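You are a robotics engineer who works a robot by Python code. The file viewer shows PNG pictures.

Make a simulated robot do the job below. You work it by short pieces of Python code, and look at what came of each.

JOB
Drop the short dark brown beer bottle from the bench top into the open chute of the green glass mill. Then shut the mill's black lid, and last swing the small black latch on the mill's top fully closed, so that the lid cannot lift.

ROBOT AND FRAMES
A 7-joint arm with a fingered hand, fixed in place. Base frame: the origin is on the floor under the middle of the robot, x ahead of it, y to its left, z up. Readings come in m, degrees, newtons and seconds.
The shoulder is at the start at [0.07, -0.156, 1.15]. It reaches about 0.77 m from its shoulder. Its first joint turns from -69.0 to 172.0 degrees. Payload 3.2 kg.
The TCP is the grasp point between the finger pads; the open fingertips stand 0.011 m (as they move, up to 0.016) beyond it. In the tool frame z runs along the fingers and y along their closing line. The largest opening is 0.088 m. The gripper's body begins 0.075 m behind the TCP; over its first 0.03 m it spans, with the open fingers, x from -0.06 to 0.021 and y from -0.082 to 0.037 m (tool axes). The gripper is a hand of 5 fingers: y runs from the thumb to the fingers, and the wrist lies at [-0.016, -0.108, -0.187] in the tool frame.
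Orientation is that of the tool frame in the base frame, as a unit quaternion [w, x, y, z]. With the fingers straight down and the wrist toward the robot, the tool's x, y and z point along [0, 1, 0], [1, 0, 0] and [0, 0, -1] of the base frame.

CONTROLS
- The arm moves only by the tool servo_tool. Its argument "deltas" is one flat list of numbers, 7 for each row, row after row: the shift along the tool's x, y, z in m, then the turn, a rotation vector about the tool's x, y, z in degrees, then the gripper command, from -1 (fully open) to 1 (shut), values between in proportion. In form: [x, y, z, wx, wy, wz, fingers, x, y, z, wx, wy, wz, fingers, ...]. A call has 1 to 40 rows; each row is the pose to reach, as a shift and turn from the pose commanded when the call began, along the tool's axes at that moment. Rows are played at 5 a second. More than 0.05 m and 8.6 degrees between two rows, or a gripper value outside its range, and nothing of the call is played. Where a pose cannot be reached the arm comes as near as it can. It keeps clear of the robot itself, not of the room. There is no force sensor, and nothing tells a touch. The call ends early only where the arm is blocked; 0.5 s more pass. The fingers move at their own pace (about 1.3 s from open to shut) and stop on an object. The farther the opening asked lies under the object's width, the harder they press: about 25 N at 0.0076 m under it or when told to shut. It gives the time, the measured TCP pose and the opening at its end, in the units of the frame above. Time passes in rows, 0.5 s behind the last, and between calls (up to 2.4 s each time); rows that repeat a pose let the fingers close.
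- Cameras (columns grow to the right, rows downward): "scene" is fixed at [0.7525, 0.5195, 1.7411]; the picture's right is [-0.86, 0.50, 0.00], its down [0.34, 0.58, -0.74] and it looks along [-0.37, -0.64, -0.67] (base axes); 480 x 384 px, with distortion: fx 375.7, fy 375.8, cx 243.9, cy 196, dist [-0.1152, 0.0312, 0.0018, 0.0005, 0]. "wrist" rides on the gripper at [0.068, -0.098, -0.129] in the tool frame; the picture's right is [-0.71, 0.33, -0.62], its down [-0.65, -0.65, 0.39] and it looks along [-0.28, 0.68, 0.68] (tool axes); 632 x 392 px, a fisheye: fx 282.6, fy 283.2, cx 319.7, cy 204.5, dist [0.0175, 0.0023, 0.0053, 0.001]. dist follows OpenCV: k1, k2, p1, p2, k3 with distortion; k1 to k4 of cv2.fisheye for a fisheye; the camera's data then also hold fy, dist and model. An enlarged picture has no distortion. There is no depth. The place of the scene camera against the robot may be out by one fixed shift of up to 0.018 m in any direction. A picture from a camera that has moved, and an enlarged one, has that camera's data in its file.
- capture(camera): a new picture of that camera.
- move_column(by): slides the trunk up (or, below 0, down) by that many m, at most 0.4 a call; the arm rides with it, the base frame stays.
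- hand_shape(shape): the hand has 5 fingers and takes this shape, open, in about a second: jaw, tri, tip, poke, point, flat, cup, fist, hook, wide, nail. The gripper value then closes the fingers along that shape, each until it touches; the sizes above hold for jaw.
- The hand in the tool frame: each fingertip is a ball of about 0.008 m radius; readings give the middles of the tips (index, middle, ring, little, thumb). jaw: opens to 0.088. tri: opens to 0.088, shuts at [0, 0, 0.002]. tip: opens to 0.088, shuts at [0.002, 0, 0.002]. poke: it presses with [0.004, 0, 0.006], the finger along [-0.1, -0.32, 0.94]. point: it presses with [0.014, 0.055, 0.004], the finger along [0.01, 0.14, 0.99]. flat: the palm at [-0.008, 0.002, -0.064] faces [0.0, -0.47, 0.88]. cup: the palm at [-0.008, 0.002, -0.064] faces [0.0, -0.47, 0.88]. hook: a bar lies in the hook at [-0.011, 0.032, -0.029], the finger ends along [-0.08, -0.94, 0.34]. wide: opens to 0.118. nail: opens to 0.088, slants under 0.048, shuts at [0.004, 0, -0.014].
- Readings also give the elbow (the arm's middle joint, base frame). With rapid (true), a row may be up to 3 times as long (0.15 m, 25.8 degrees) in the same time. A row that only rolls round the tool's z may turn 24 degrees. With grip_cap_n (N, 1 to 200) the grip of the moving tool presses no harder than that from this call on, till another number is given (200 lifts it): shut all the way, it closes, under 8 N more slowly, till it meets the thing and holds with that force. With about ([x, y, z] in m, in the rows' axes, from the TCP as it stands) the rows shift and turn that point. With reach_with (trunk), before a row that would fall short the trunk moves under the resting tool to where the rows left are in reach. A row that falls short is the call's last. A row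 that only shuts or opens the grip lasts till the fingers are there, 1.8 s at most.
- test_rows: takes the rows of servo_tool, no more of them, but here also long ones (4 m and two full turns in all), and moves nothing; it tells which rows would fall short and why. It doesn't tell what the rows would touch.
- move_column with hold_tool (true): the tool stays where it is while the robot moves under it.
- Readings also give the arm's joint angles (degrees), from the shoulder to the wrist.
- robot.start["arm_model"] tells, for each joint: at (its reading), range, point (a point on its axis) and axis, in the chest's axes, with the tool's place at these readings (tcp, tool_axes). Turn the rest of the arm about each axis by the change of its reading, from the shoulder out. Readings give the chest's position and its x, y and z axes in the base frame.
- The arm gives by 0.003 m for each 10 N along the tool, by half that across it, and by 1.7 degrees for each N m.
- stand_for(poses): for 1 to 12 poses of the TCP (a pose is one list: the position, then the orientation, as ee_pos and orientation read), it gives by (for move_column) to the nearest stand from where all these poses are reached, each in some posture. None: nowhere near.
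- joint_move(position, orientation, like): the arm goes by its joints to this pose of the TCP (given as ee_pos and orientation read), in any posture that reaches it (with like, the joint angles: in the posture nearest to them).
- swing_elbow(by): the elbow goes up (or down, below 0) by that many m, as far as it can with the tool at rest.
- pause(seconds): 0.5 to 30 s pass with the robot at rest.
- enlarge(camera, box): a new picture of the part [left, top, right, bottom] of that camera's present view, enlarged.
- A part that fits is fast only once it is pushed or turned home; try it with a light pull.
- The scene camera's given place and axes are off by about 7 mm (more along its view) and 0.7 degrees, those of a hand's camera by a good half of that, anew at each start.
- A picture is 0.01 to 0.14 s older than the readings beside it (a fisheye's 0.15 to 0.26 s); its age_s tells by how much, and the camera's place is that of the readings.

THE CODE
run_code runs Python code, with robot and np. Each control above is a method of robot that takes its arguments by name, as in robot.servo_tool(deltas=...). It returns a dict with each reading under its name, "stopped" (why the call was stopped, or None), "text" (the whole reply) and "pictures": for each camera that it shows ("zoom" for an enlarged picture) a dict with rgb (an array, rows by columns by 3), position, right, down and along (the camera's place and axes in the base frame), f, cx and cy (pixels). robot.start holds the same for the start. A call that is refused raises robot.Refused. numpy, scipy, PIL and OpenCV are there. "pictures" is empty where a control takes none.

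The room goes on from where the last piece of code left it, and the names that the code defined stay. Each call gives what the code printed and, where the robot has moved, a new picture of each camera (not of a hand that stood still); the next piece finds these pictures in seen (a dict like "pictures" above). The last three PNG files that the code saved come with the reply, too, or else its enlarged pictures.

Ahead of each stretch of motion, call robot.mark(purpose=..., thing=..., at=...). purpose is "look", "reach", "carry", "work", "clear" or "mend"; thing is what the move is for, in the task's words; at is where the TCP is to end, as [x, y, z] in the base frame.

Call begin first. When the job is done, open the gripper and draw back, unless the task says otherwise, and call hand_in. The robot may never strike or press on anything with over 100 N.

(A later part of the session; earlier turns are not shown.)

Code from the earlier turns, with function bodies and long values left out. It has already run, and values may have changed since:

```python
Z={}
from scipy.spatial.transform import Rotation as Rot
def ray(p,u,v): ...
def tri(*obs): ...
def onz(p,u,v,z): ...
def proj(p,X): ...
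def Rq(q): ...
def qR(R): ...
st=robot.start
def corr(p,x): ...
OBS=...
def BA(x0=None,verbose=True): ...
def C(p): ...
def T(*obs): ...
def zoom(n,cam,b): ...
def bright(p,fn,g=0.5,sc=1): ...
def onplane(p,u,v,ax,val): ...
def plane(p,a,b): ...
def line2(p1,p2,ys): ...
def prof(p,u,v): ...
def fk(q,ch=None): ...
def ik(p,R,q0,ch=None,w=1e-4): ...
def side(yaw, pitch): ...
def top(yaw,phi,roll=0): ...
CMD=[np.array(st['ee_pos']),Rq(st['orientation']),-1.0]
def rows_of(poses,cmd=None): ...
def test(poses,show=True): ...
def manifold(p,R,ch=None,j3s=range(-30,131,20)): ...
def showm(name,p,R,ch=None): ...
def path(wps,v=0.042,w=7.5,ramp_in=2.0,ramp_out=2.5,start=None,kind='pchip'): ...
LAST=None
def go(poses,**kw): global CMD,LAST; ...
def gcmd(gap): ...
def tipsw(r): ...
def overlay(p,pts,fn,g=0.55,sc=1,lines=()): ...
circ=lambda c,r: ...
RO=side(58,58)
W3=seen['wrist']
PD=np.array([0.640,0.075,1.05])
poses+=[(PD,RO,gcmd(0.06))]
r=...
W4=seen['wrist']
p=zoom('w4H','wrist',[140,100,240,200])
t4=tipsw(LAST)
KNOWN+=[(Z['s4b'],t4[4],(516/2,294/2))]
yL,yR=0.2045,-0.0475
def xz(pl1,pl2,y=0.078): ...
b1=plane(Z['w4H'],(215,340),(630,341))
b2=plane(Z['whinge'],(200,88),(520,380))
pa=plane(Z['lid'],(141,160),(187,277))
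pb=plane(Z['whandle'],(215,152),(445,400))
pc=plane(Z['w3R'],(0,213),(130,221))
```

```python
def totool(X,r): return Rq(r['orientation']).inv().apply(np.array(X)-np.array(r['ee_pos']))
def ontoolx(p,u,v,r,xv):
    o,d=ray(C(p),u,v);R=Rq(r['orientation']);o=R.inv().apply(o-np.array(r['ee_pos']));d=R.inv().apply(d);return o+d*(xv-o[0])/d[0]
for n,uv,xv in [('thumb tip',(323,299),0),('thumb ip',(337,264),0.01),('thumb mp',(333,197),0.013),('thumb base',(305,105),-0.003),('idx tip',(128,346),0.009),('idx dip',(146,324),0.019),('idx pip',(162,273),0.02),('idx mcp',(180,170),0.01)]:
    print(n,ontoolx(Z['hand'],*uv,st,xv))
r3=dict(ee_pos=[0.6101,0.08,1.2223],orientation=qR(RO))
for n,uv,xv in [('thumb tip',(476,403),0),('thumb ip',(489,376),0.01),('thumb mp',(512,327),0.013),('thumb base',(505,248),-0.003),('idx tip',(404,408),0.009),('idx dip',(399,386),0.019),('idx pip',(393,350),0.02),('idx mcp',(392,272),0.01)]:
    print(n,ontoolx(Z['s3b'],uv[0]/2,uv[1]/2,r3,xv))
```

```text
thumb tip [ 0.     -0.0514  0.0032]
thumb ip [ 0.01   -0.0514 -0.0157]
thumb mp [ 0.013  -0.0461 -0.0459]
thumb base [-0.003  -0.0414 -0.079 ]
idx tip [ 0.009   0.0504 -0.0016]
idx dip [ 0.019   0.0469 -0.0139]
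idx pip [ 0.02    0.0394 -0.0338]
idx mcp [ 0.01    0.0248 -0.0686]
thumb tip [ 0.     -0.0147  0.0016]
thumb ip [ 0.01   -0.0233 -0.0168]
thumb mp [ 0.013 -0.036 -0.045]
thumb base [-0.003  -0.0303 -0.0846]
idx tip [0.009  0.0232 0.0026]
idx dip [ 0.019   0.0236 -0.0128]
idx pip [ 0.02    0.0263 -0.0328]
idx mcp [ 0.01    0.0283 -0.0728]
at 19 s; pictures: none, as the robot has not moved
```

```python
def hand(g):
    gap=(1-g)/2*0.088;h=gap/2;S=[];N=[]
    def seg(a,b,ra,rb,name,n=5):
        for t in np.linspace(0,1,n): S.append(np.r_[np.array(a)*(1-t)+np.array(b)*t,ra*(1-t)+rb*t]);N.append(name)
    for name,x,dz in [('idx',0.009,0),('mid',-0.01,0.001),('ring',-0.028,-0.002),('little',-0.045,-0.016)]:
        t=[x,h+0.008,0.002+dz];d=[x,0.0135+0.76*h,-0.013+dz];p=[x,0.0215+0.41*h,-0.033+dz*.7];k=[x,0.027,-0.071]
        seg(t,d,.008,.0095,name);seg(d,p,.0095,.011,name);seg(p,k,.011,.012,name);seg(k,[x*.6-.006,-0.04,-0.115],.014,.025,'palm')
    t=[0,-h-0.009,0.002];d=[0,-0.0175-0.77*h,-0.016];p=[0,-0.034-0.28*h,-0.045];k=[-0.003,-0.034-0.15*h,-0.082]
    seg(t,d,.008,.0105,'thumb');seg(d,p,.0105,.013,'thumb');seg(p,k,.014,.018,'thumb')
    seg([-0.016,-0.06,-0.125],[-0.016,-0.108,-0.187],.042,.06,'wrist');seg([0.068,-0.098,-0.129],[0.02,-0.1,-0.16],.025,.02,'cam')
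    return np.array(S),np.array(N)
HG=np.array([0.821,0,1.007]);LL=0.308
def lidax(th):
    t=np.radians(th);return np.array([-np.cos(t),0,np.sin(t)]),np.array([np.sin(t),0,np.cos(t)])
def dbox(X,lo,hi):
    q=np.maximum(np.array(lo)-X,X-np.array(hi));return np.linalg.norm(np.maximum(q,0),axis=1)+np.minimum(q.max(1),0)
def dseg(X,a,b):
    a=np.array(a);b=np.array(b);t=np.clip((X-a)@(b-a)/((b-a)@(b-a)),0,1);return np.linalg.norm(X-a-t[:,None]*(b-a),axis=1)
PIV=np.array([0.4938,0.178,0])
def clear(pose,th,la=90):
    p,R,g=pose;S,N=hand(g);X=p+R.apply(S[:,:3]);r=S[:,3];u,n=lidax(th)
    Xl=np.c_[(X-HG)@u,X[:,1],(X-HG)@n]
    Xa=Rot.from_euler('z',-la,degrees=True).apply(X-PIV)
    d=dict(lid=dbox(Xl,[0,yR,-.006],[LL,yL,.006]),
      handle=np.min([dseg(Xl,[.279,.013,.041],[.279,.147,.041]),dseg(Xl,[.279,.013,0],[.279,.013,.041]),dseg(Xl,[.279,.147,0],[.279,.147,.041])],0)-.007,
      mill=np.min([dbox(X,[.444,-.18,0],[.554,.34,1.0]),dbox(X,[.444,-.18,0],[.96,-.022,1.0]),dbox(X,[.444,.178,0],[.96,.34,1.0])],0),
      bar=dbox(Xa,[-.013,-.01,1.02],[.055,.01,1.0257]),fin=dbox(Xa,[-.0125,-.005,1.02],[.0355,.005,1.0545]))
    return {k:(round(float((v-r).min()),4),str(N[(v-r).argmin()])) for k,v in d.items()}
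YL=-0.024
def lidpose(th,phi,gap,d=0.022,off=0.0):
    # middle fingertip's ball on the lid's outer face, d from the free edge, off above it
    u,n=lidax(th);R=top(0,phi);c=HG+(LL-d)*u+(0.006+0.008+off)*n+[0,YL,0]
    return (c-R.apply([0,gap/2+0.008,0.003]),R,gcmd(gap))
u,n=lidax(64.6);RL=top(0,60)
ent=lidpose(64.6,60,0.034,off=0.011)
pre=(HG+(LL+0.035)*u+[0,YL,0]-0.002*n,RL,gcmd(0.046))
m1=Rot.concatenate([RO,RL]).mean([.75,.25]);m2=Rot.concatenate([RO,RL]).mean([.25,.75])
A=path([([0.60,0.05,1.15],m1,gcmd(0.056)),([0.595,0.0,1.29],m2,gcmd(0.05)),([0.635,YL+0.003,1.338],RL,gcmd(0.046)),pre],v=0.04,ramp_in=2,ramp_out=3,kind='cubic')
for a_ in A+[ent]: print(a_[0].round(3),clear(a_,64.6))
test(A+[ent]+[lidpose(t,60,0.028) for t in (60,50,38)]+[lidpose(20,70,0.034),lidpose(0,84,0.034)]);
```

```text
[0.636 0.073 1.059] {'lid': (0.0904, 'palm'), 'handle': (0.1262, 'palm'), 'mill': (0.0519, 'little'), 'bar': (0.1183, 'thumb'), 'fin': (0.1165, 'thumb')}
[0.625 0.067 1.086] {'lid': (0.0889, 'palm'), 'handle': (0.1076, 'palm'), 'mill': (0.0745, 'little'), 'bar': (0.1228, 'thumb'), 'fin': (0.1172, 'thumb')}
[0.61  0.058 1.121] {'lid': (0.0865, 'palm'), 'handle': (0.0892, 'palm'), 'mill': (0.1101, 'little'), 'bar': (0.1385, 'thumb'), 'fin': (0.126, 'thumb')}
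[0.598 0.048 1.157] {'lid': (0.0829, 'palm'), 'handle': (0.0833, 'palm'), 'mill': (0.142, 'thumb'), 'bar': (0.1632, 'thumb'), 'fin': (0.1461, 'thumb')}
[0.588 0.036 1.194] {'lid': (0.0776, 'idx'), 'handle': (0.0785, 'idx'), 'mill': (0.1755, 'thumb'), 'bar': (0.1944, 'thumb'), 'fin': (0.1746, 'thumb')}
[0.584 0.022 1.23 ] {'lid': (0.0676, 'idx'), 'handle': (0.0706, 'idx'), 'mill': (0.21, 'thumb'), 'bar': (0.2303, 'thumb'), 'fin': (0.2092, 'thumb')}
[0.588 0.008 1.267] {'lid': (0.055, 'idx'), 'handle': (0.0685, 'idx'), 'mill': (0.2445, 'thumb'), 'bar': (0.2687, 'thumb'), 'fin': (0.247, 'thumb')}
[ 0.6   -0.005  1.303] {'lid': (0.0536, 'mid'), 'handle': (0.0766, 'idx'), 'mill': (0.2786, 'thumb'), 'bar': (0.3077, 'thumb'), 'fin': (0.2859, 'thumb')}
[ 0.621 -0.017  1.333] {'lid': (0.063, 'mid'), 'handle': (0.089, 'idx'), 'mill': (0.3076, 'thumb'), 'bar': (0.3455, 'thumb'), 'fin': (0.324, 'thumb')}
[ 0.651 -0.023  1.332] {'lid': (0.0513, 'mid'), 'handle': (0.0771, 'idx'), 'mill': (0.3063, 'thumb'), 'bar': (0.3573, 'thumb'), 'fin': (0.3351, 'cam')}
[ 0.667 -0.024  1.32 ] {'lid': (0.0374, 'mid'), 'handle': (0.0608, 'idx'), 'mill': (0.2945, 'thumb'), 'bar': (0.3521, 'cam'), 'fin': (0.3253, 'cam')}
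[ 0.672 -0.024  1.316] {'lid': (0.0332, 'thumb'), 'handle': (0.0553, 'idx'), 'mill': (0.2903, 'thumb'), 'bar': (0.3486, 'cam'), 'fin': (0.322, 'cam')}
[ 0.698 -0.024  1.266] {'lid': (0.0094, 'idx'), 'handle': (0.0141, 'idx'), 'mill': (0.2434, 'thumb'), 'bar': (0.3045, 'cam'), 'fin': (0.2792, 'cam')}
every row is in reach
fingertips at the last pose, as now bent (base frame): [[0.547, -0.016, 1.024], [0.548, -0.034, 1.023], [0.548, -0.051, 1.025], [0.546, -0.069, 1.041], [0.472, -0.024, 1.016]]
at 19 s; pictures: scene, wrist
```

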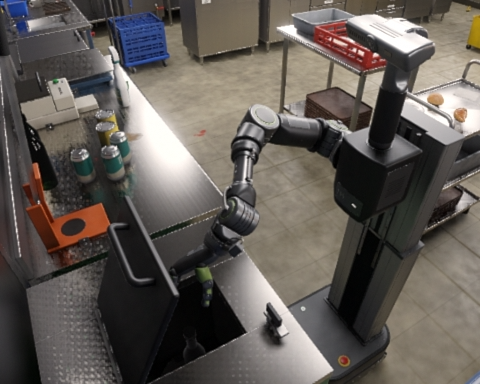

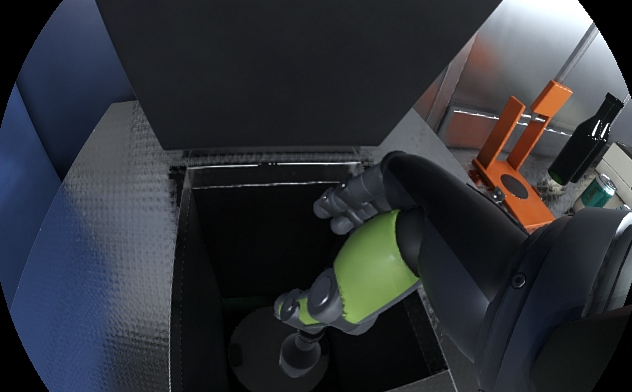

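```python
ent=lidpose(64.6,60,0.038,off=0.013)
pre=(HG+(LL+0.022)*u+[0,YL,0]+0.0*n,RL,gcmd(0.046))
A=path([([0.612,0.05,1.15],m1,gcmd(0.056)),([0.607,0.0,1.275],m2,gcmd(0.05)),([0.642,YL+0.002,1.32],RL,gcmd(0.046)),pre,ent],v=0.038,ramp_in=2,ramp_out=5,kind='cubic')
for a_ in A: c=clear(a_,64.6);print(a_[0].round(3),c['lid'],c['handle'])
r=test(A)
if 'every row is in reach' in r['text'] and min(clear(a_,64.6)['lid'][0] for a_ in A)>0.007:
    robot.mark(purpose='reach',thing="mill's black lid",at=[float(x) for x in ent[0]])
    r=go(A);print(r['fingertips'])
    p=zoom('s5','scene',[100,165,190,255]);overlay(p,tipsw(r),'a.png',sc=2)
    p=zoom('w5','wrist',[220,160,420,360]);overlay(p,tipsw(r),'b.png')
```

```text
[0.637 0.073 1.059] (0.0893, 'palm') (0.1256, 'palm')
[0.63  0.067 1.085] (0.0846, 'palm') (0.1052, 'palm')
[0.62  0.058 1.121] (0.0783, 'palm') (0.0826, 'palm')
[0.611 0.048 1.156] (0.0718, 'palm') (0.0715, 'palm')
[0.603 0.036 1.191] (0.0652, 'idx') (0.0652, 'idx')
[0.6   0.022 1.225] (0.0548, 'idx') (0.0568, 'idx')
[0.603 0.007 1.259] (0.0416, 'idx') (0.0524, 'idx')
[ 0.612 -0.007  1.29 ] (0.0373, 'mid') (0.0601, 'idx')
[ 0.634 -0.02   1.317] (0.0439, 'mid') (0.0707, 'idx')
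[ 0.666 -0.024  1.315] (0.0321, 'mid') (0.0567, 'idx')
[ 0.686 -0.024  1.298] (0.0166, 'thumb') (0.0355, 'idx')
[ 0.694 -0.024  1.28 ] (0.0136, 'thumb') (0.0213, 'idx')
[ 0.697 -0.024  1.27 ] (0.0119, 'mid') (0.0154, 'idx')
[ 0.698 -0.024  1.266] (0.0106, 'mid') (0.0141, 'idx')
every row is in reach
fingertips at the last pose, as now bent (base frame): [[0.731, -0.016, 1.284], [0.732, -0.034, 1.283], [0.731, -0.051, 1.285], [0.722, -0.069, 1.299], [0.665, -0.024, 1.246]]
t 22.5 stopped None pos [0.6985, -0.025, 1.2671] err [ 0.0007 -0.001   0.0011] [ 0.26 -0.14  0.21] gap 0.0388 q [127.5, 17.2, 71.1, 58.2, -103.1, -53.0, 50.4] elbow [0.2709, -0.2033, 1.2921] chest [0.0001, 0.0001, 1.1487]
[[0.0086, 0.0258, 0.0029], [-0.01, 0.0268, 0.0036], [-0.0263, 0.0268, 0.001], [-0.0439, 0.0273, -0.0136], [0.0001, -0.0269, 0.0021]]
at 22 s; pictures: scene, wrist, a.png, b.png
```

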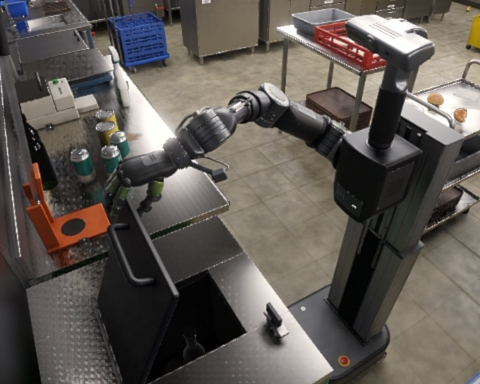

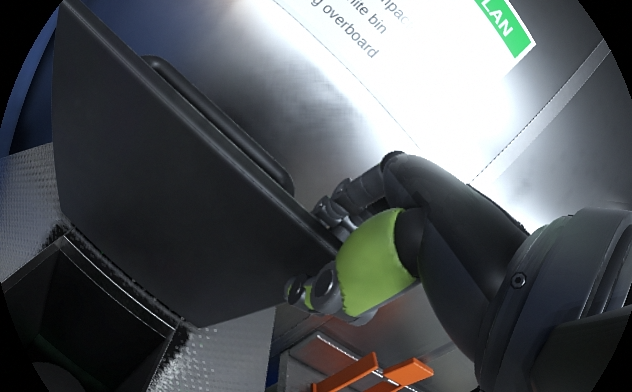

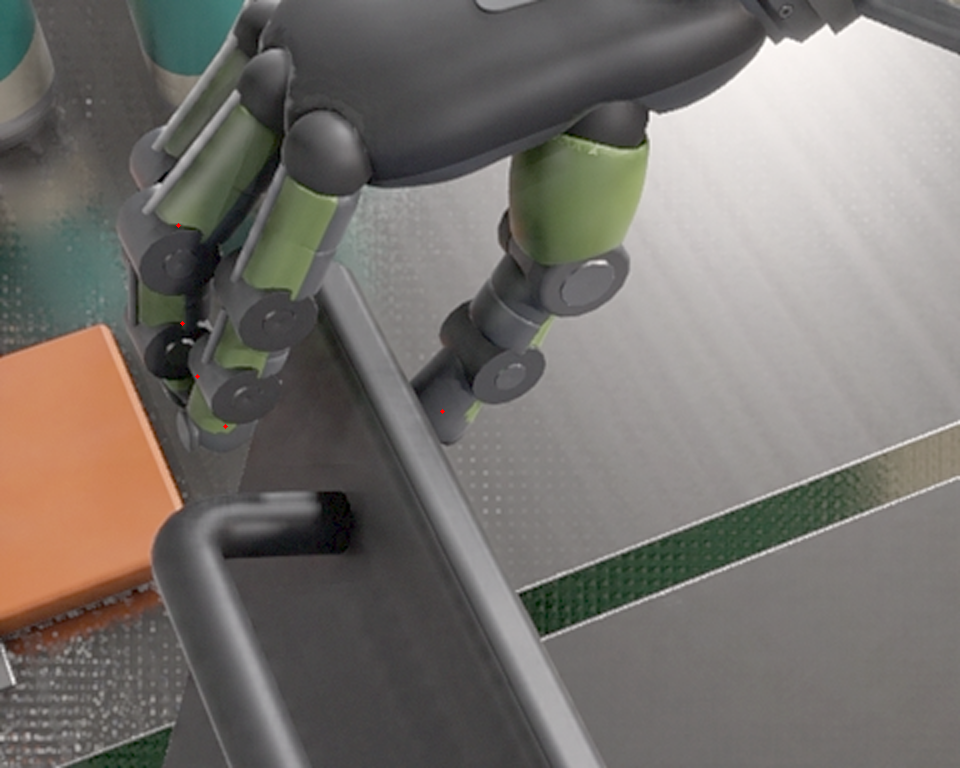

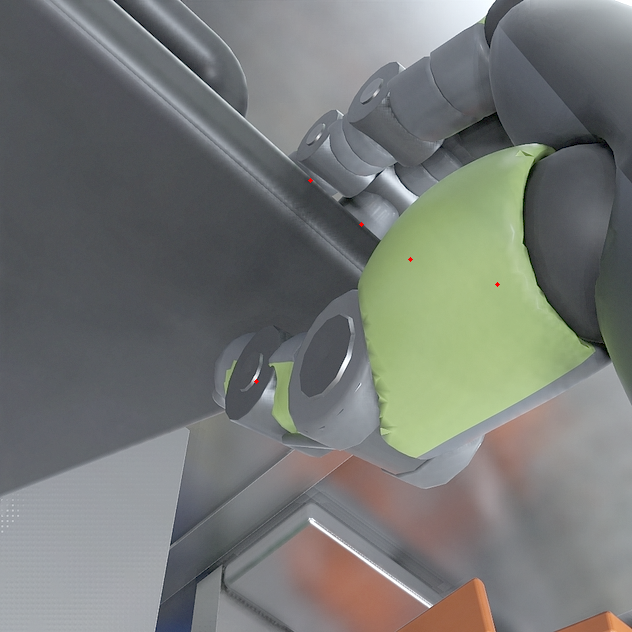

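```python
def ease(n,ri,ro):
    t=np.linspace(0,n,2000);vel=np.minimum(1,np.minimum(t/ri,(n-t)/ro));u=np.r_[0,np.cumsum((vel[1:]+vel[:-1])/2)];return np.interp(np.arange(1,n+1),t,u/u[-1])
th0=64.6+np.degrees(0.013/0.286)
B=[lidpose(th0+(38-th0)*s,60,np.interp(s,[0,0.3],[0.038,0.028])) for s in ease(11,3,2.5)]
for a_ in B: print(a_[0].round(3))
print(clear(B[-1],38))
robot.mark(purpose='work',thing="mill's black lid",at=[float(x) for x in lidpose(0,84,0.034)[0]])
r=go(B);print(r['fingertips'])
def lidlines(th):
    u,n=lidax(th);P=lambda a,y,b:HG+a*u+b*n+[0,y,0]
    return [[P(0,yR,.006),P(LL,yR,.006),P(LL,yL,.006),P(0,yL,.006)],[P(LL,yR,-.006),P(LL,yL,-.006),P(0,yL,-.006)],[P(.279,.013,.006),P(.279,.013,.041),P(.279,.147,.041),P(.279,.147,.006)]]
p=zoom('s6','scene',[130,185,280,345]);overlay(p,tipsw(r),'a.png',sc=2,lines=lidlines(38))
p=zoom('w6','wrist',[220,160,420,360]);overlay(p,tipsw(r),'b.png',lines=lidlines(38))
```

```text
[ 0.696 -0.024  1.264]
[ 0.688 -0.024  1.262]
[ 0.676 -0.024  1.256]
[ 0.662 -0.024  1.249]
[ 0.647 -0.024  1.24 ]
[ 0.632 -0.024  1.23 ]
[ 0.618 -0.024  1.22 ]
[ 0.605 -0.024  1.208]
[ 0.593 -0.024  1.196]
[ 0.586 -0.024  1.188]
[ 0.584 -0.024  1.186]
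{'lid': (-0.0, 'mid'), 'handle': (0.0141, 'idx'), 'mill': (0.1645, 'thumb'), 'bar': (0.2333, 'cam'), 'fin': (0.2102, 'cam')}
t 25.0 stopped None pos [0.5847, -0.025, 1.1877] err [ 0.001 -0.001  0.002] [ 0.08 -0.16  0.29] gap 0.0249 q [135.5, 38.6, 66.4, 106.8, -120.1, -61.9, 79.7] elbow [0.225, -0.293, 1.2901] chest [-0.0003, 0.0, 1.1487]
[[0.009, 0.018, 0.0031], [-0.0092, 0.0214, 0.0024], [-0.0271, 0.0219, 0.0004], [-0.0443, 0.0234, -0.0114], [-0.0014, -0.0228, 0.0019]]
at 25 s; pictures: scene, wrist, a.png, b.png
```

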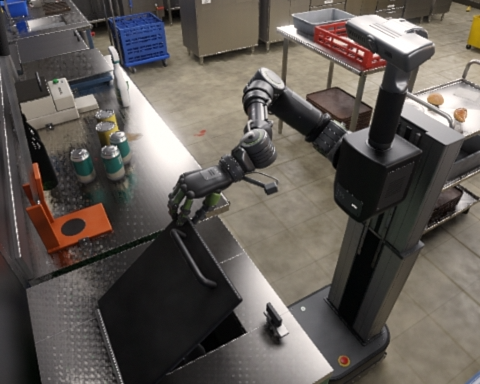

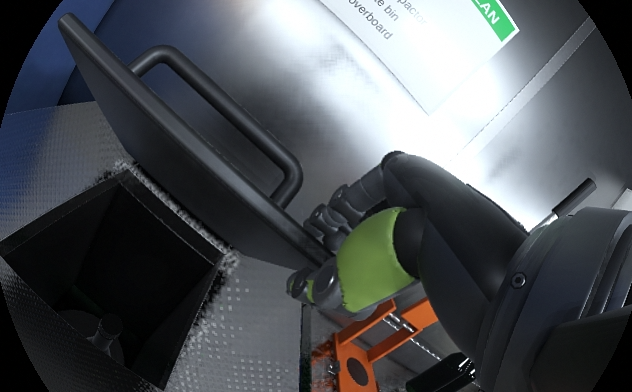

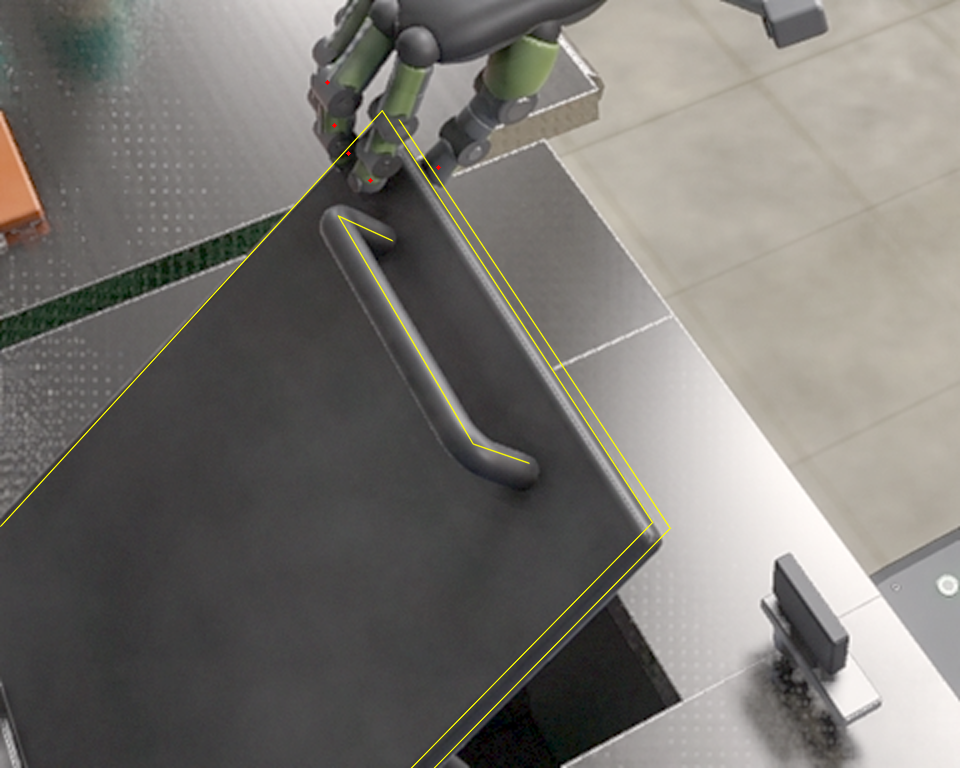

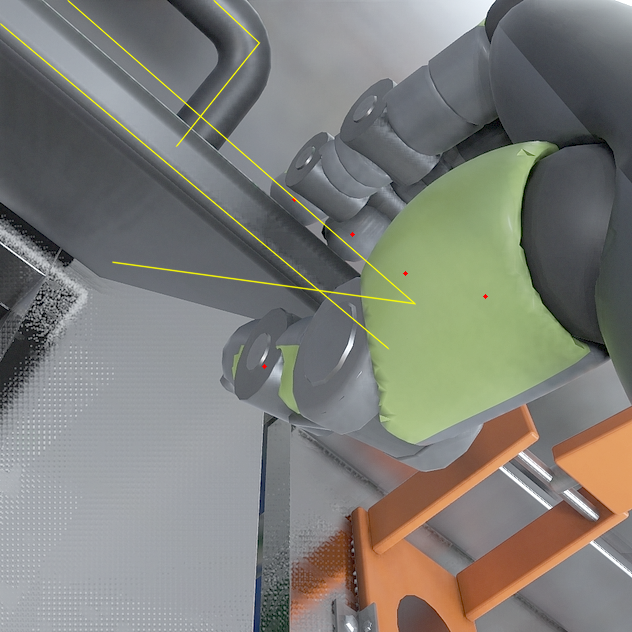

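```python
W6=seen['wrist'];W6['cam']='wrist'
bright(zoom('w6L','wrist',[45,5,115,75]),'a.png',0.6)
bright(zoom('s6L','scene',[212,270,272,330]),'b.png',0.6,2)
r6=LAST
pl1=plane(Z['w6'],(45,0),(355,274));pl2=plane(Z['s6'],(415/2,178/2),(640/2,528/2))
pl3=plane(Z['w6'],(0,36),(310,305))
print(xz(pl1,pl2))
pa=plane(Z['s6'],(345/2,240/2),(448/2,425/2));pb=plane(W6,(190,70),(275,150))
hb=xz(pa,pb);print('bar',hb,np.hypot(*(hb-HG[[0,2]])),np.degrees(np.arctan2(hb[1]-HG[2],HG[0]-hb[0])), 'before',np.hypot(0.7402-HG[0],1.2768-HG[2]),np.degrees(np.arctan2(1.2768-HG[2],HG[0]-0.7402)))
for th in (36,37,38):
    u,n=lidax(th);X=tipsw(r6)-HG;print(th,np.c_[X@u,X@n][[0,1,4]].ravel())
```

```text
[0.5853 1.1974]
bar [0.6296 1.21  ] 0.27903554900714045 46.688187838865005 before 0.28163927282962514 73.32803575691133
36 [ 0.2872  0.0225  0.2865  0.0258  0.305  -0.0143]
37 [ 0.2875  0.0175  0.2869  0.0208  0.3047 -0.0196]
38 [ 0.2878  0.0125  0.2872  0.0158  0.3043 -0.0249]
at 25 s; pictures: a.png, b.png
```

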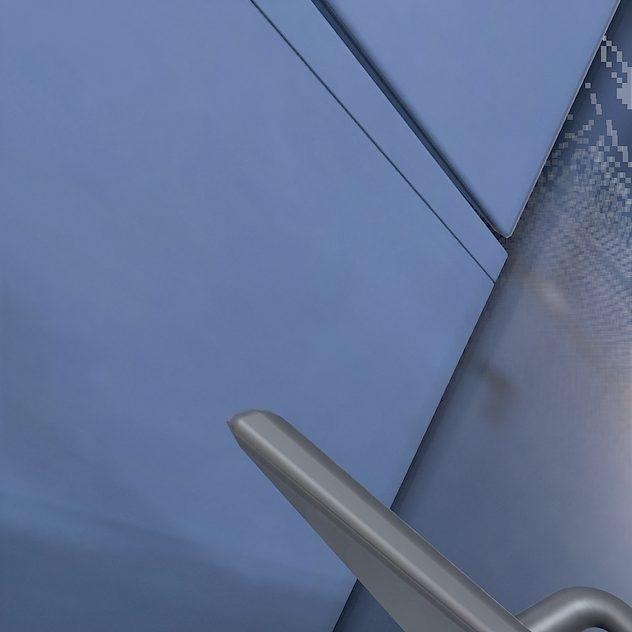

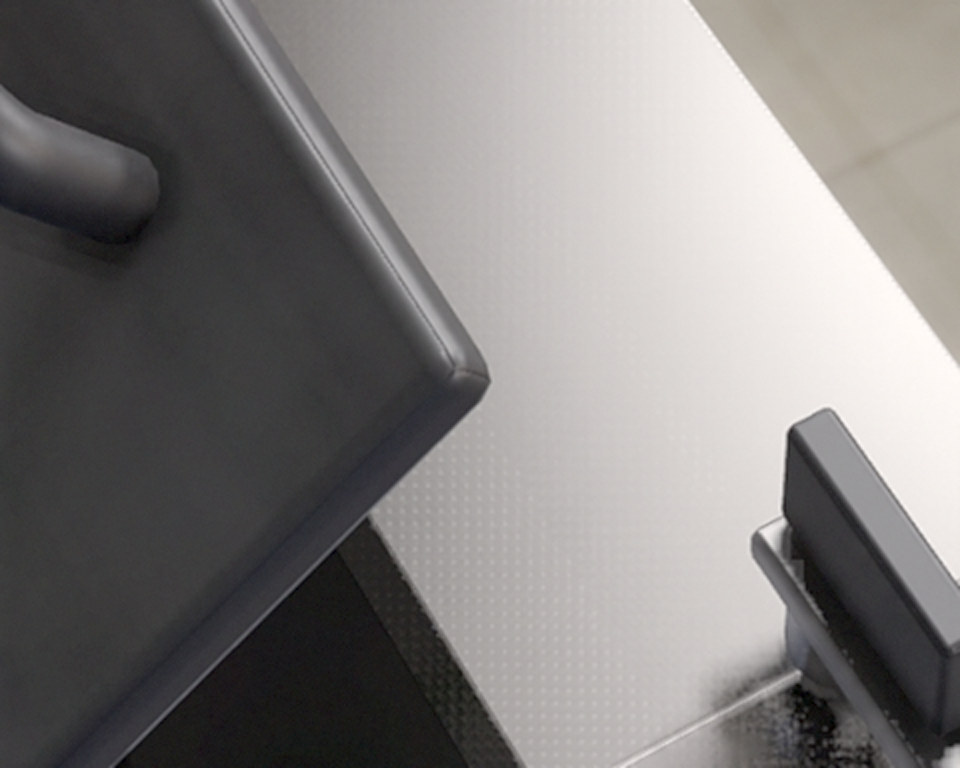

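```python
H2=np.array([0.826,0,1.010])
c0=CMD[0]+CMD[1].apply([0,0.022,0.003]);c1=np.array([0.540,YL,1.0172])
def pol(c): return np.hypot(c[0]-H2[0],c[2]-H2[2]),np.arctan2(c[2]-H2[2],H2[0]-c[0])
(ra,aa),(rb,ab)=pol(c0),pol(c1);print(ra,np.degrees(aa),rb,np.degrees(ab))
B=[];ths=[]
for s in ease(16,2.5,7):
    rr=ra+(rb-ra)*s;an=aa+(ab-aa)*s;c=H2+[-rr*np.cos(an),YL,rr*np.sin(an)]
    R=top(0,60+25*s);gap=np.interp(s,[0.0,0.5],[0.028,0.038])
    B.append((c-R.apply([0,gap/2+0.008,0.003]),R,gcmd(gap)));ths.append(38*(1-s))
HG=np.array([0.825,0,1.0062]);LL=0.307
for a_,t in zip(B,ths):
    S,N=hand(a_[2]);X=a_[0]+a_[1].apply(S[:,:3]);u,n=lidax(t);Xl=np.c_[(X-HG)@u,X[:,1],(X-HG)@n];dd=dbox(Xl,[0,yR,-.006],[LL,yL,.006])-S[:,3]
    c=clear(a_,t);print(round(t,1),a_[0].round(3),c['lid'],'thumb',dd[N=='thumb'].min().round(4),c['mill'],c['handle'],c['fin'])
r=test(B)
if 'every row is in reach' in r['text']:
    r=go(B);print(tipsw(r))
    p=zoom('s7','scene',[170,235,320,384]);overlay(p,tipsw(r),'a.png',sc=2,lines=lidlines(0))
    p=zoom('w7','wrist',[60,100,400,392]);overlay(p,tipsw(r),'b.png')
```

```text
0.2882201418253203 39.70144213072331 0.28609061501559246 1.4421066284532413
37.3 [ 0.581 -0.024  1.183] (-0.0018, 'mid') thumb 0.0147 (0.1619, 'thumb') (0.0153, 'idx') (0.2095, 'cam')
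35.3 [ 0.574 -0.024  1.175] (-0.0019, 'mid') thumb 0.0151 (0.1542, 'thumb') (0.0152, 'idx') (0.2072, 'cam')
32.1 [ 0.564 -0.024  1.162] (-0.0019, 'mid') thumb 0.0157 (0.1417, 'thumb') (0.015, 'idx') (0.2034, 'cam')
28.7 [ 0.554 -0.024  1.148] (-0.002, 'mid') thumb 0.0165 (0.1281, 'thumb') (0.0148, 'idx') (0.199, 'cam')
25.3 [ 0.545 -0.024  1.134] (-0.002, 'mid') thumb 0.0177 (0.1141, 'thumb') (0.0147, 'idx') (0.1943, 'cam')
22.0 [ 0.537 -0.024  1.119] (-0.0021, 'mid') thumb 0.0192 (0.0999, 'thumb') (0.0145, 'idx') (0.1893, 'cam')
18.6 [ 0.53  -0.024  1.104] (-0.0022, 'mid') thumb 0.0209 (0.0856, 'thumb') (0.0144, 'idx') (0.1838, 'cam')
15.2 [ 0.524 -0.024  1.089] (-0.0023, 'mid') thumb 0.0214 (0.0714, 'thumb') (0.0142, 'idx') (0.1777, 'cam')
11.8 [ 0.52  -0.024  1.073] (-0.0025, 'mid') thumb 0.0222 (0.057, 'thumb') (0.0141, 'idx') (0.1711, 'cam')
8.7 [ 0.517 -0.024  1.059] (-0.0026, 'mid') thumb 0.0233 (0.0434, 'thumb') (0.0138, 'idx') (0.1646, 'cam')
6.0 [ 0.515 -0.024  1.046] (-0.0027, 'mid') thumb 0.0241 (0.0319, 'thumb') (0.0132, 'idx') (0.1588, 'cam')
3.9 [ 0.514 -0.024  1.036] (-0.0028, 'mid') thumb 0.0246 (0.0224, 'thumb') (0.0124, 'idx') (0.154, 'cam')
2.2 [ 0.513 -0.024  1.028] (-0.0029, 'mid') thumb 0.0248 (0.0149, 'thumb') (0.0118, 'idx') (0.1501, 'cam')
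1.0 [ 0.513 -0.024  1.022] (-0.0029, 'mid') thumb 0.0249 (0.0096, 'thumb') (0.0114, 'idx') (0.1473, 'cam')
0.2 [ 0.513 -0.024  1.019] (-0.003, 'mid') thumb 0.0249 (0.0065, 'thumb') (0.0113, 'idx') (0.1456, 'cam')
0.0 [ 0.513 -0.024  1.018] (-0.003, 'mid') thumb 0.0249 (0.0054, 'thumb') (0.0112, 'idx') (0.145, 'cam')
every row is in reach
fingertips at the last pose, as now bent (base frame): [[0.532, -0.015, 1.017], [0.536, -0.034, 1.017], [0.535, -0.051, 1.02], [0.535, -0.068, 1.033], [0.491, -0.025, 1.014]]
t 28.6 stopped None pos [0.5131, -0.0235, 1.0257] err [0.0003 0.0005 0.0079] [-0.76 -0.24 -0.01] gap 0.0354 q [126.9, 40.4, 61.3, 116.1, -110.0, -63.6, 81.4] elbow [0.241, -0.2972, 1.2615] chest [0.0002, -0.0014, 1.1487]
[[ 0.5374 -0.0154  1.0247]
 [ 0.5403 -0.0323  1.0249]
 [ 0.541  -0.05    1.0276]
 [ 0.5392 -0.0675  1.0408]
 [ 0.4855 -0.0234  1.0194]]
at 29 s; pictures: scene, wrist, a.png, b.png
```

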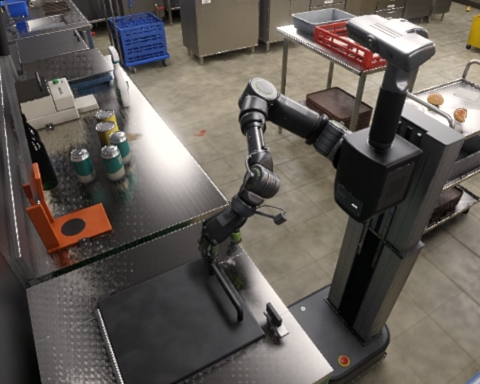

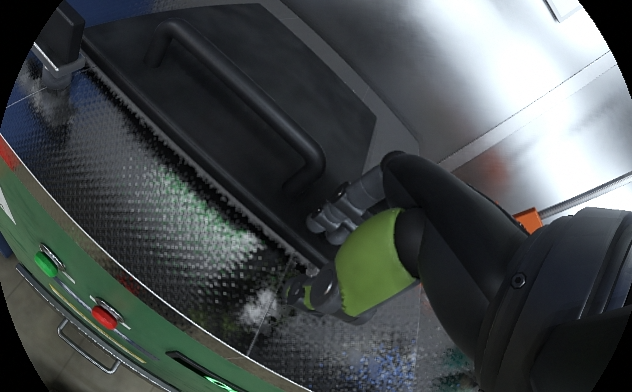

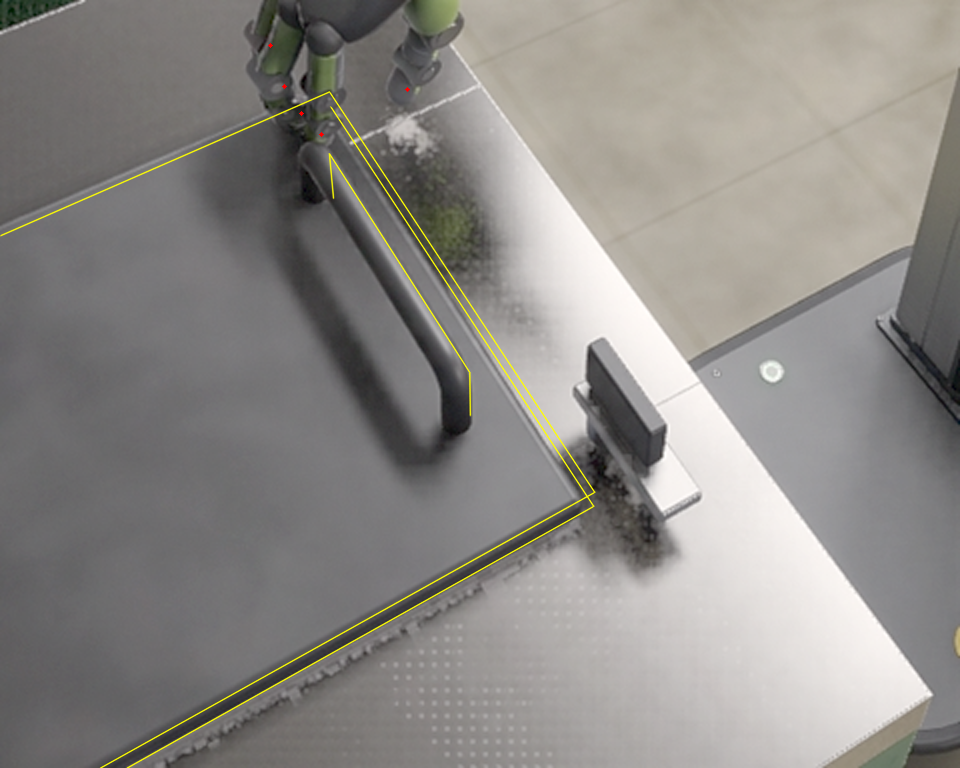

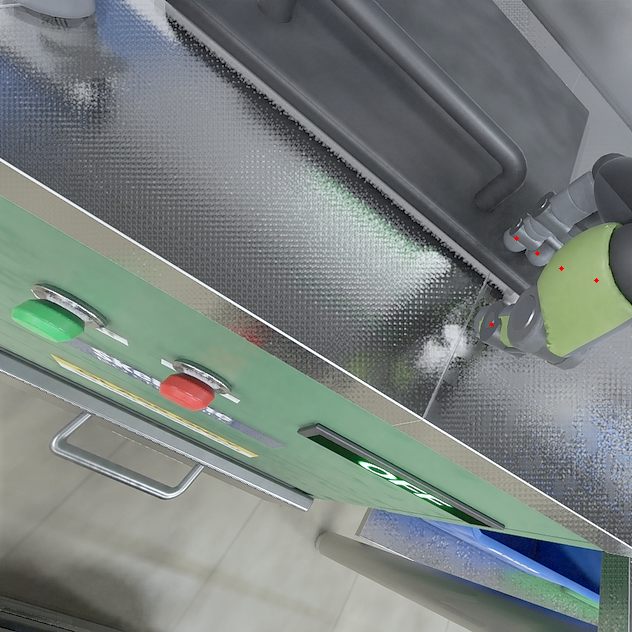

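```python
r7=LAST
def latchlines(la):
    R=Rot.from_euler('z',la,degrees=True)
    rect=lambda a,b,w,z:PIV+R.apply([[a,-w,z],[b,-w,z],[b,w,z],[a,w,z],[a,-w,z]])
    return [rect(-.013,.055,.01,1.0257),rect(-.0135,.036,.005,1.0545)]
p=zoom('w7l','wrist',[15,0,135,120]);overlay(p,[],'a.png',lines=latchlines(90))
p=zoom('s7l','scene',[235,290,305,360]);overlay(p,[],'b.png',sc=2,lines=latchlines(90))
print('lid corner',onplane(Z['s7'],586/2,497/2,2,1.015),'post',onplane(Z['s7'],456/2,424/2,2,1.0165))
HG=np.array([0.826,0,1.0105]);LL=0.301
```

```text
lid corner [0.5231 0.2061 1.015 ] post [0.5544 0.15   1.0165]
at 29 s; pictures: a.png, b.png
```

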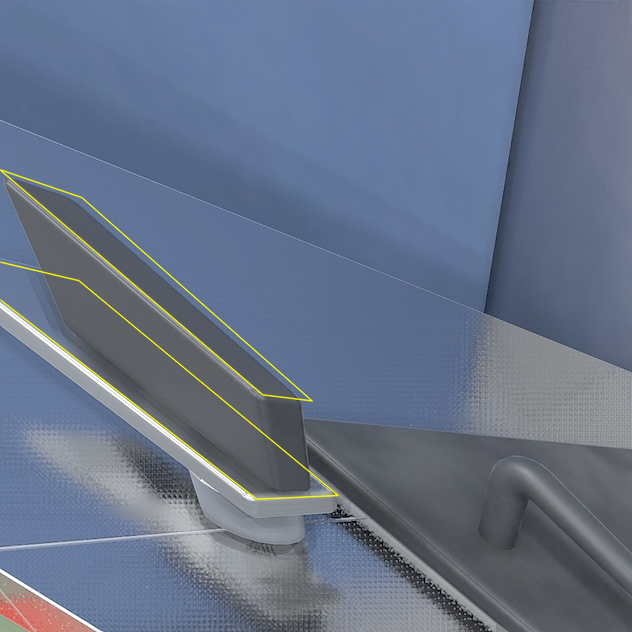

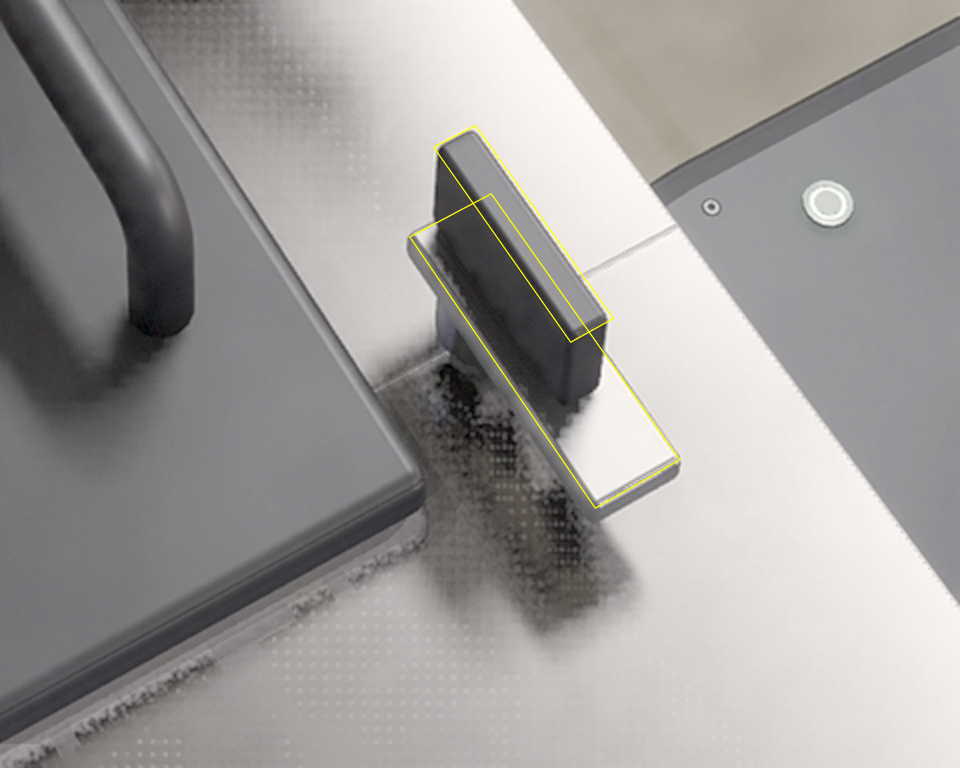

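```python
TT=np.array([0.0,-0.0525,0.0022]);RT=top(6,74)
def thumbpose(la,lat=0.0125,rr=0.026,z=1.044,R=None):
    R=RT if R is None else R
    c=PIV+Rot.from_euler('z',la,degrees=True).apply([rr,lat,z]);return (c-R.apply(TT),R,-1.0)
tp=lambda c,R,g:(np.array(c)-R.apply(TT),R,g)
pre=thumbpose(90,lat=0.021)
A=path([(CMD[0]+[-0.003,0.002,0.035],top(0,82),gcmd(0.046)),tp([0.462,0.05,1.072],top(2,76),gcmd(0.075)),tp([0.466,0.165,1.068],RT,-1),pre],v=0.036,ramp_in=2.5,ramp_out=4,kind='pchip')
for a_ in A: print(a_[0].round(3),round(a_[2],2),clear(a_,0))
K=[thumbpose(la) for la in (90,75,60,45,30,15,0,-5)]
for a_,la in zip(K,(90,75,60,45,30,15,0,0)): print(a_[0].round(3),clear(a_,0,la))
showm('end',K[-1][0],K[-1][1])
r=test(A+K)
```

```text
[ 0.512 -0.024  1.024] 0.11 {'lid': (-0.0005, 'mid'), 'handle': (0.0118, 'idx'), 'mill': (0.0116, 'thumb'), 'bar': (0.1623, 'cam'), 'fin': (0.1485, 'cam')}
[ 0.51  -0.023  1.044] 0.02 {'lid': (0.02, 'mid'), 'handle': (0.0124, 'idx'), 'mill': (0.0301, 'thumb'), 'bar': (0.1746, 'cam'), 'fin': (0.1593, 'cam')}
[ 0.51  -0.008  1.069] -0.26 {'lid': (0.0478, 'mid'), 'handle': (0.0097, 'idx'), 'mill': (0.0523, 'thumb'), 'bar': (0.1675, 'idx'), 'fin': (0.1634, 'idx')}
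[0.511 0.022 1.082] -0.52 {'lid': (0.0634, 'mid'), 'handle': (0.0219, 'mid'), 'mill': (0.0626, 'thumb'), 'bar': (0.1433, 'thumb'), 'fin': (0.1384, 'thumb')}
[0.512 0.054 1.087] -0.71 {'lid': (0.0705, 'mid'), 'handle': (0.0299, 'mid'), 'mill': (0.0655, 'thumb'), 'bar': (0.1153, 'thumb'), 'fin': (0.1086, 'thumb')}
[0.513 0.087 1.087] -0.84 {'lid': (0.0717, 'mid'), 'handle': (0.0319, 'mid'), 'mill': (0.064, 'thumb'), 'bar': (0.087, 'thumb'), 'fin': (0.0784, 'thumb')}
[0.514 0.119 1.086] -0.93 {'lid': (0.0723, 'mid'), 'handle': (0.0334, 'mid'), 'mill': (0.0625, 'thumb'), 'bar': (0.0615, 'thumb'), 'fin': (0.0498, 'thumb')}
[0.515 0.152 1.085] -0.99 {'lid': (0.0718, 'thumb'), 'handle': (0.034, 'mid'), 'mill': (0.0609, 'thumb'), 'bar': (0.0425, 'thumb'), 'fin': (0.0256, 'thumb')}
[0.517 0.18  1.082] -1.0 {'lid': (0.0684, 'thumb'), 'handle': (0.0362, 'ring'), 'mill': (0.0576, 'thumb'), 'bar': (0.0355, 'thumb'), 'fin': (0.017, 'thumb')}
[0.52  0.197 1.071] -1.0 {'lid': (0.0579, 'mid'), 'handle': (0.0353, 'ring'), 'mill': (0.0465, 'thumb'), 'bar': (0.0241, 'thumb'), 'fin': (0.0113, 'thumb')}
[0.522 0.206 1.063] -1.0 {'lid': (0.0501, 'mid'), 'handle': (0.0356, 'little'), 'mill': (0.0386, 'thumb'), 'bar': (0.0163, 'thumb'), 'fin': (0.0092, 'thumb')}
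[0.522 0.209 1.061] -1.0 {'lid': (0.0475, 'mid'), 'handle': (0.0353, 'little'), 'mill': (0.0361, 'thumb'), 'bar': (0.0137, 'thumb'), 'fin': (0.0085, 'thumb')}
[0.531 0.209 1.061] {'lid': (0.0441, 'thumb'), 'handle': (0.0402, 'little'), 'mill': (0.0361, 'thumb'), 'bar': (0.0106, 'thumb'), 'fin': (0.0, 'thumb')}
[0.538 0.212 1.061] {'lid': (0.0382, 'thumb'), 'handle': (0.0458, 'little'), 'mill': (0.0361, 'thumb'), 'bar': (0.0106, 'thumb'), 'fin': (0.0, 'thumb')}
[0.546 0.212 1.061] {'lid': (0.0325, 'thumb'), 'handle': (0.0512, 'little'), 'mill': (0.0361, 'thumb'), 'bar': (0.0106, 'thumb'), 'fin': (-0.0001, 'thumb')}
[0.553 0.21  1.061] {'lid': (0.0274, 'thumb'), 'handle': (0.0558, 'little'), 'mill': (0.0361, 'thumb'), 'bar': (0.0106, 'thumb'), 'fin': (-0.0003, 'thumb')}
[0.56  0.207 1.061] {'lid': (0.0236, 'thumb'), 'handle': (0.0509, 'thumb'), 'mill': (0.0361, 'thumb'), 'bar': (0.0106, 'thumb'), 'fin': (-0.0008, 'thumb')}
[0.565 0.202 1.061] {'lid': (0.0213, 'thumb'), 'handle': (0.0436, 'thumb'), 'mill': (0.0361, 'thumb'), 'bar': (0.0105, 'thumb'), 'fin': (-0.0014, 'thumb')}
[0.569 0.196 1.061] {'lid': (0.0201, 'thumb'), 'handle': (0.0361, 'thumb'), 'mill': (0.0361, 'thumb'), 'bar': (0.0105, 'thumb'), 'fin': (-0.0021, 'thumb')}
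[0.57  0.193 1.061] {'lid': (0.02, 'thumb'), 'handle': (0.0336, 'thumb'), 'mill': (0.0361, 'thumb'), 'bar': (0.0104, 'thumb'), 'fin': (-0.0043, 'thumb')}
end
    [134. -14.  50.  75. -88. -47.  87.] 9 [ 0.25 -0.08  1.3 ]
    [ 117.   -4.   70.   75. -111.  -63.   84.] 19 [ 0.29 -0.11  1.26]
    [ 100.   -1.   90.   75. -131.  -75.   75.] 22 [ 0.32 -0.12  1.19]
    [  82.   -4.  110.   75. -152.  -85.   63.] 12 [ 0.32 -0.11  1.13]
every row is in reach
fingertips at the last pose, as now bent (base frame): [[0.594, 0.204, 1.065], [0.598, 0.187, 1.066], [0.6, 0.169, 1.068], [0.598, 0.152, 1.08], [0.546, 0.191, 1.051]]
at 29 s; pictures: scene, wrist
```

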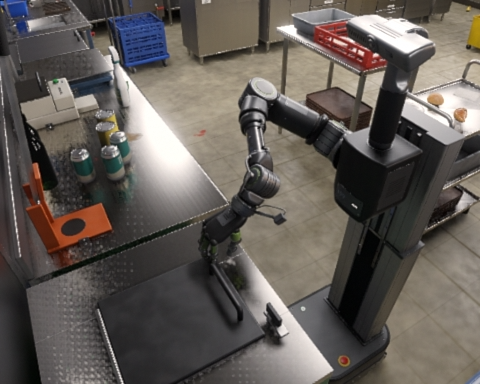

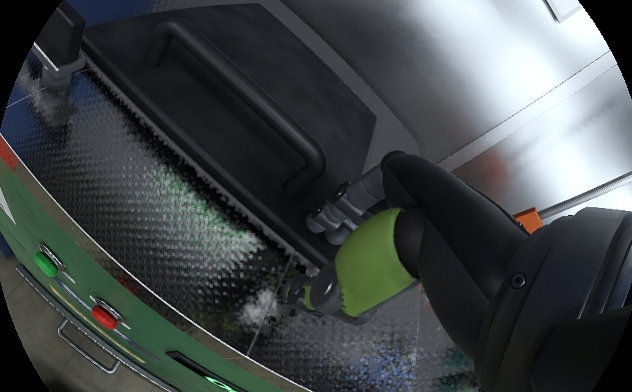

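```python
RT=top(2,74,-4)
pre=thumbpose(90,lat=0.021,z=1.045)
A=path([(CMD[0]+[-0.004,0.001,0.048],top(0,82),gcmd(0.046)),tp([0.462,0.05,1.074],top(1,76,-2),gcmd(0.075)),tp([0.466,0.165,1.068],RT,-1),pre],v=0.036,ramp_in=2.5,ramp_out=4,kind='pchip')
for a_ in A: c=clear(a_,0);print(a_[0].round(3),c['handle'],c['fin'])
K=[thumbpose(la,z=1.045) for la in (90,60,30,0,-5)]
print(clear(K[3],0,0))
r=test(A+K)
if 'every row is in reach' in r['text']:
    robot.mark(purpose='reach',thing='small black latch',at=[float(x) for x in pre[0]])
    r=go(A);print(tipsw(r))
    p=zoom('s8','scene',[225,255,325,355]);overlay(p,tipsw(r),'a.png',sc=2,lines=latchlines(90))
    p=zoom('w8','wrist',[200,220,372,392]);overlay(p,tipsw(r),'b.png',lines=latchlines(90))
```

```text
[ 0.512 -0.024  1.024] (0.0119, 'idx') (0.1487, 'cam')
[ 0.51  -0.024  1.044] (0.0135, 'idx') (0.1605, 'cam')
[ 0.509 -0.017  1.073] (0.018, 'idx') (0.172, 'idx')
[0.511 0.014 1.084] (0.0242, 'idx') (0.1458, 'thumb')
[0.512 0.047 1.089] (0.0316, 'mid') (0.1147, 'thumb')
[0.513 0.08  1.089] (0.0338, 'idx') (0.0832, 'thumb')
[0.514 0.114 1.088] (0.0347, 'idx') (0.053, 'thumb')
[0.515 0.147 1.086] (0.0351, 'mid') (0.027, 'thumb')
[0.517 0.176 1.082] (0.0363, 'ring') (0.0172, 'thumb')
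[0.52  0.193 1.072] (0.0326, 'ring') (0.0114, 'thumb')
[0.522 0.203 1.064] (0.0334, 'ring') (0.0093, 'thumb')
[0.523 0.206 1.062] (0.0344, 'ring') (0.0085, 'thumb')
{'lid': (0.0211, 'thumb'), 'handle': (0.0366, 'thumb'), 'mill': (0.0371, 'thumb'), 'bar': (0.0115, 'thumb'), 'fin': (-0.0012, 'thumb')}
every row is in reach
fingertips at the last pose, as now bent (base frame): [[0.595, 0.199, 1.065], [0.598, 0.182, 1.067], [0.598, 0.164, 1.07], [0.594, 0.148, 1.084], [0.546, 0.189, 1.052]]
t 31.5 stopped None pos [0.5229, 0.206, 1.061] err [ 0.0003  0.0001 -0.0006] [-0.05 -0.03 -0.12] gap 0.0854 q [122.2, -9.8, 70.6, 77.8, -107.9, -72.8, 90.3] elbow [0.2777, -0.0867, 1.2687] chest [0.0011, 0.0001, 1.1495]
[[0.5681 0.2165 1.0741]
 [0.5745 0.1992 1.0729]
 [0.5721 0.181  1.0781]
 [0.5639 0.1626 1.0958]
 [0.4732 0.2038 1.0439]]
at 31 s; pictures: scene, wrist, a.png, b.png
```

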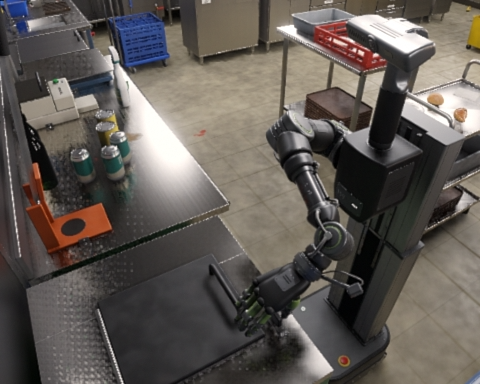

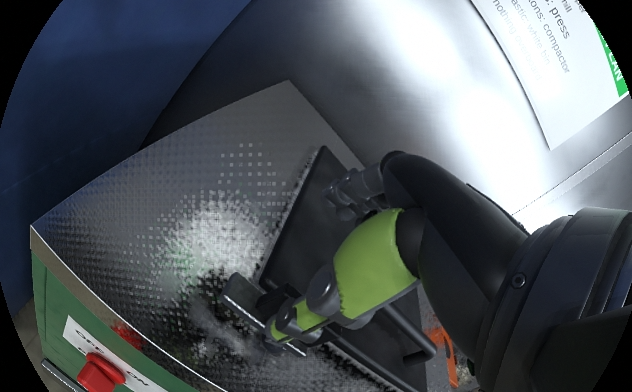

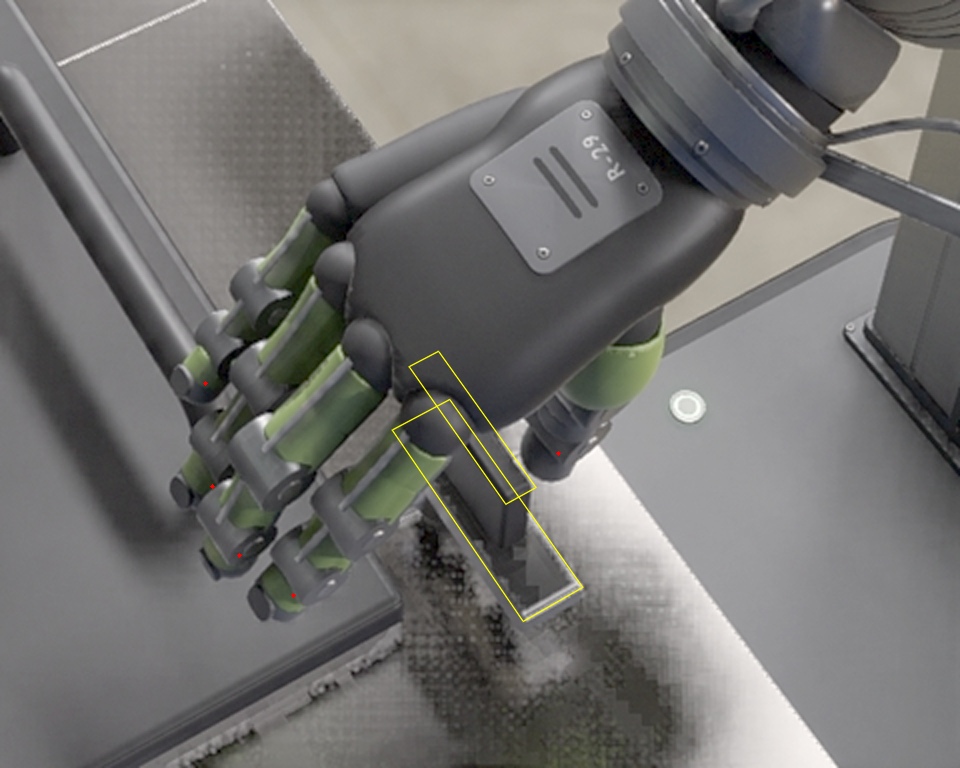

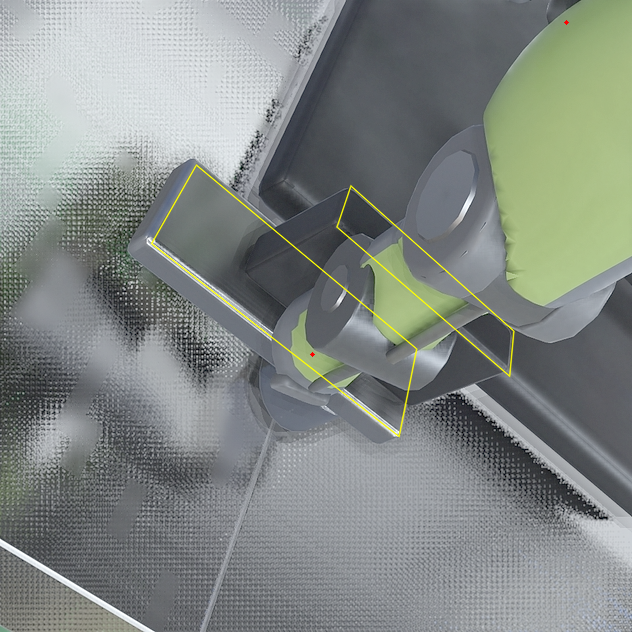

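```python
la0=90+np.degrees(0.0085/0.026)
K=[]
for s in ease(14,2.5,5):
    la=la0+(-2-la0)*s
    K.append(thumbpose(90,lat=0.0125+np.radians(la-90)*0.026,z=1.045) if la>90 else thumbpose(la,z=1.045))
robot.mark(purpose='work',thing='small black latch',at=[float(x) for x in K[-1][0]])
r=go(K);print(tipsw(r),r['fingertips'][4],'thumb aim',K[-1][0]+RT.apply(TT))
p=zoom('s9','scene',[205,265,305,365]);overlay(p,tipsw(r),'a.png',sc=2,lines=latchlines(0))
p=zoom('w9','wrist',[200,220,372,392]);overlay(p,tipsw(r),'b.png',lines=latchlines(0))
```

```text
t 34.7 stopped None pos [0.5701, 0.1947, 1.0616] err [0.0001 0.0032 0.    ] [-0.03  0.1   0.14] gap 0.0854 q [118.5, -9.6, 68.8, 68.9, -108.6, -68.4, 83.5] elbow [0.2846, -0.0886, 1.2528] chest [0.0006, 0.0007, 1.1491]
[[0.6153 0.205  1.0747]
 [0.6217 0.1877 1.0734]
 [0.6192 0.1694 1.0786]
 [0.6109 0.151  1.0962]
 [0.5241 0.1928 1.0456]] [-0.0002, -0.0487, 0.0027] thumb aim [0.5202 0.1896 1.045 ]
at 35 s; pictures: scene, wrist, a.png, b.png
```

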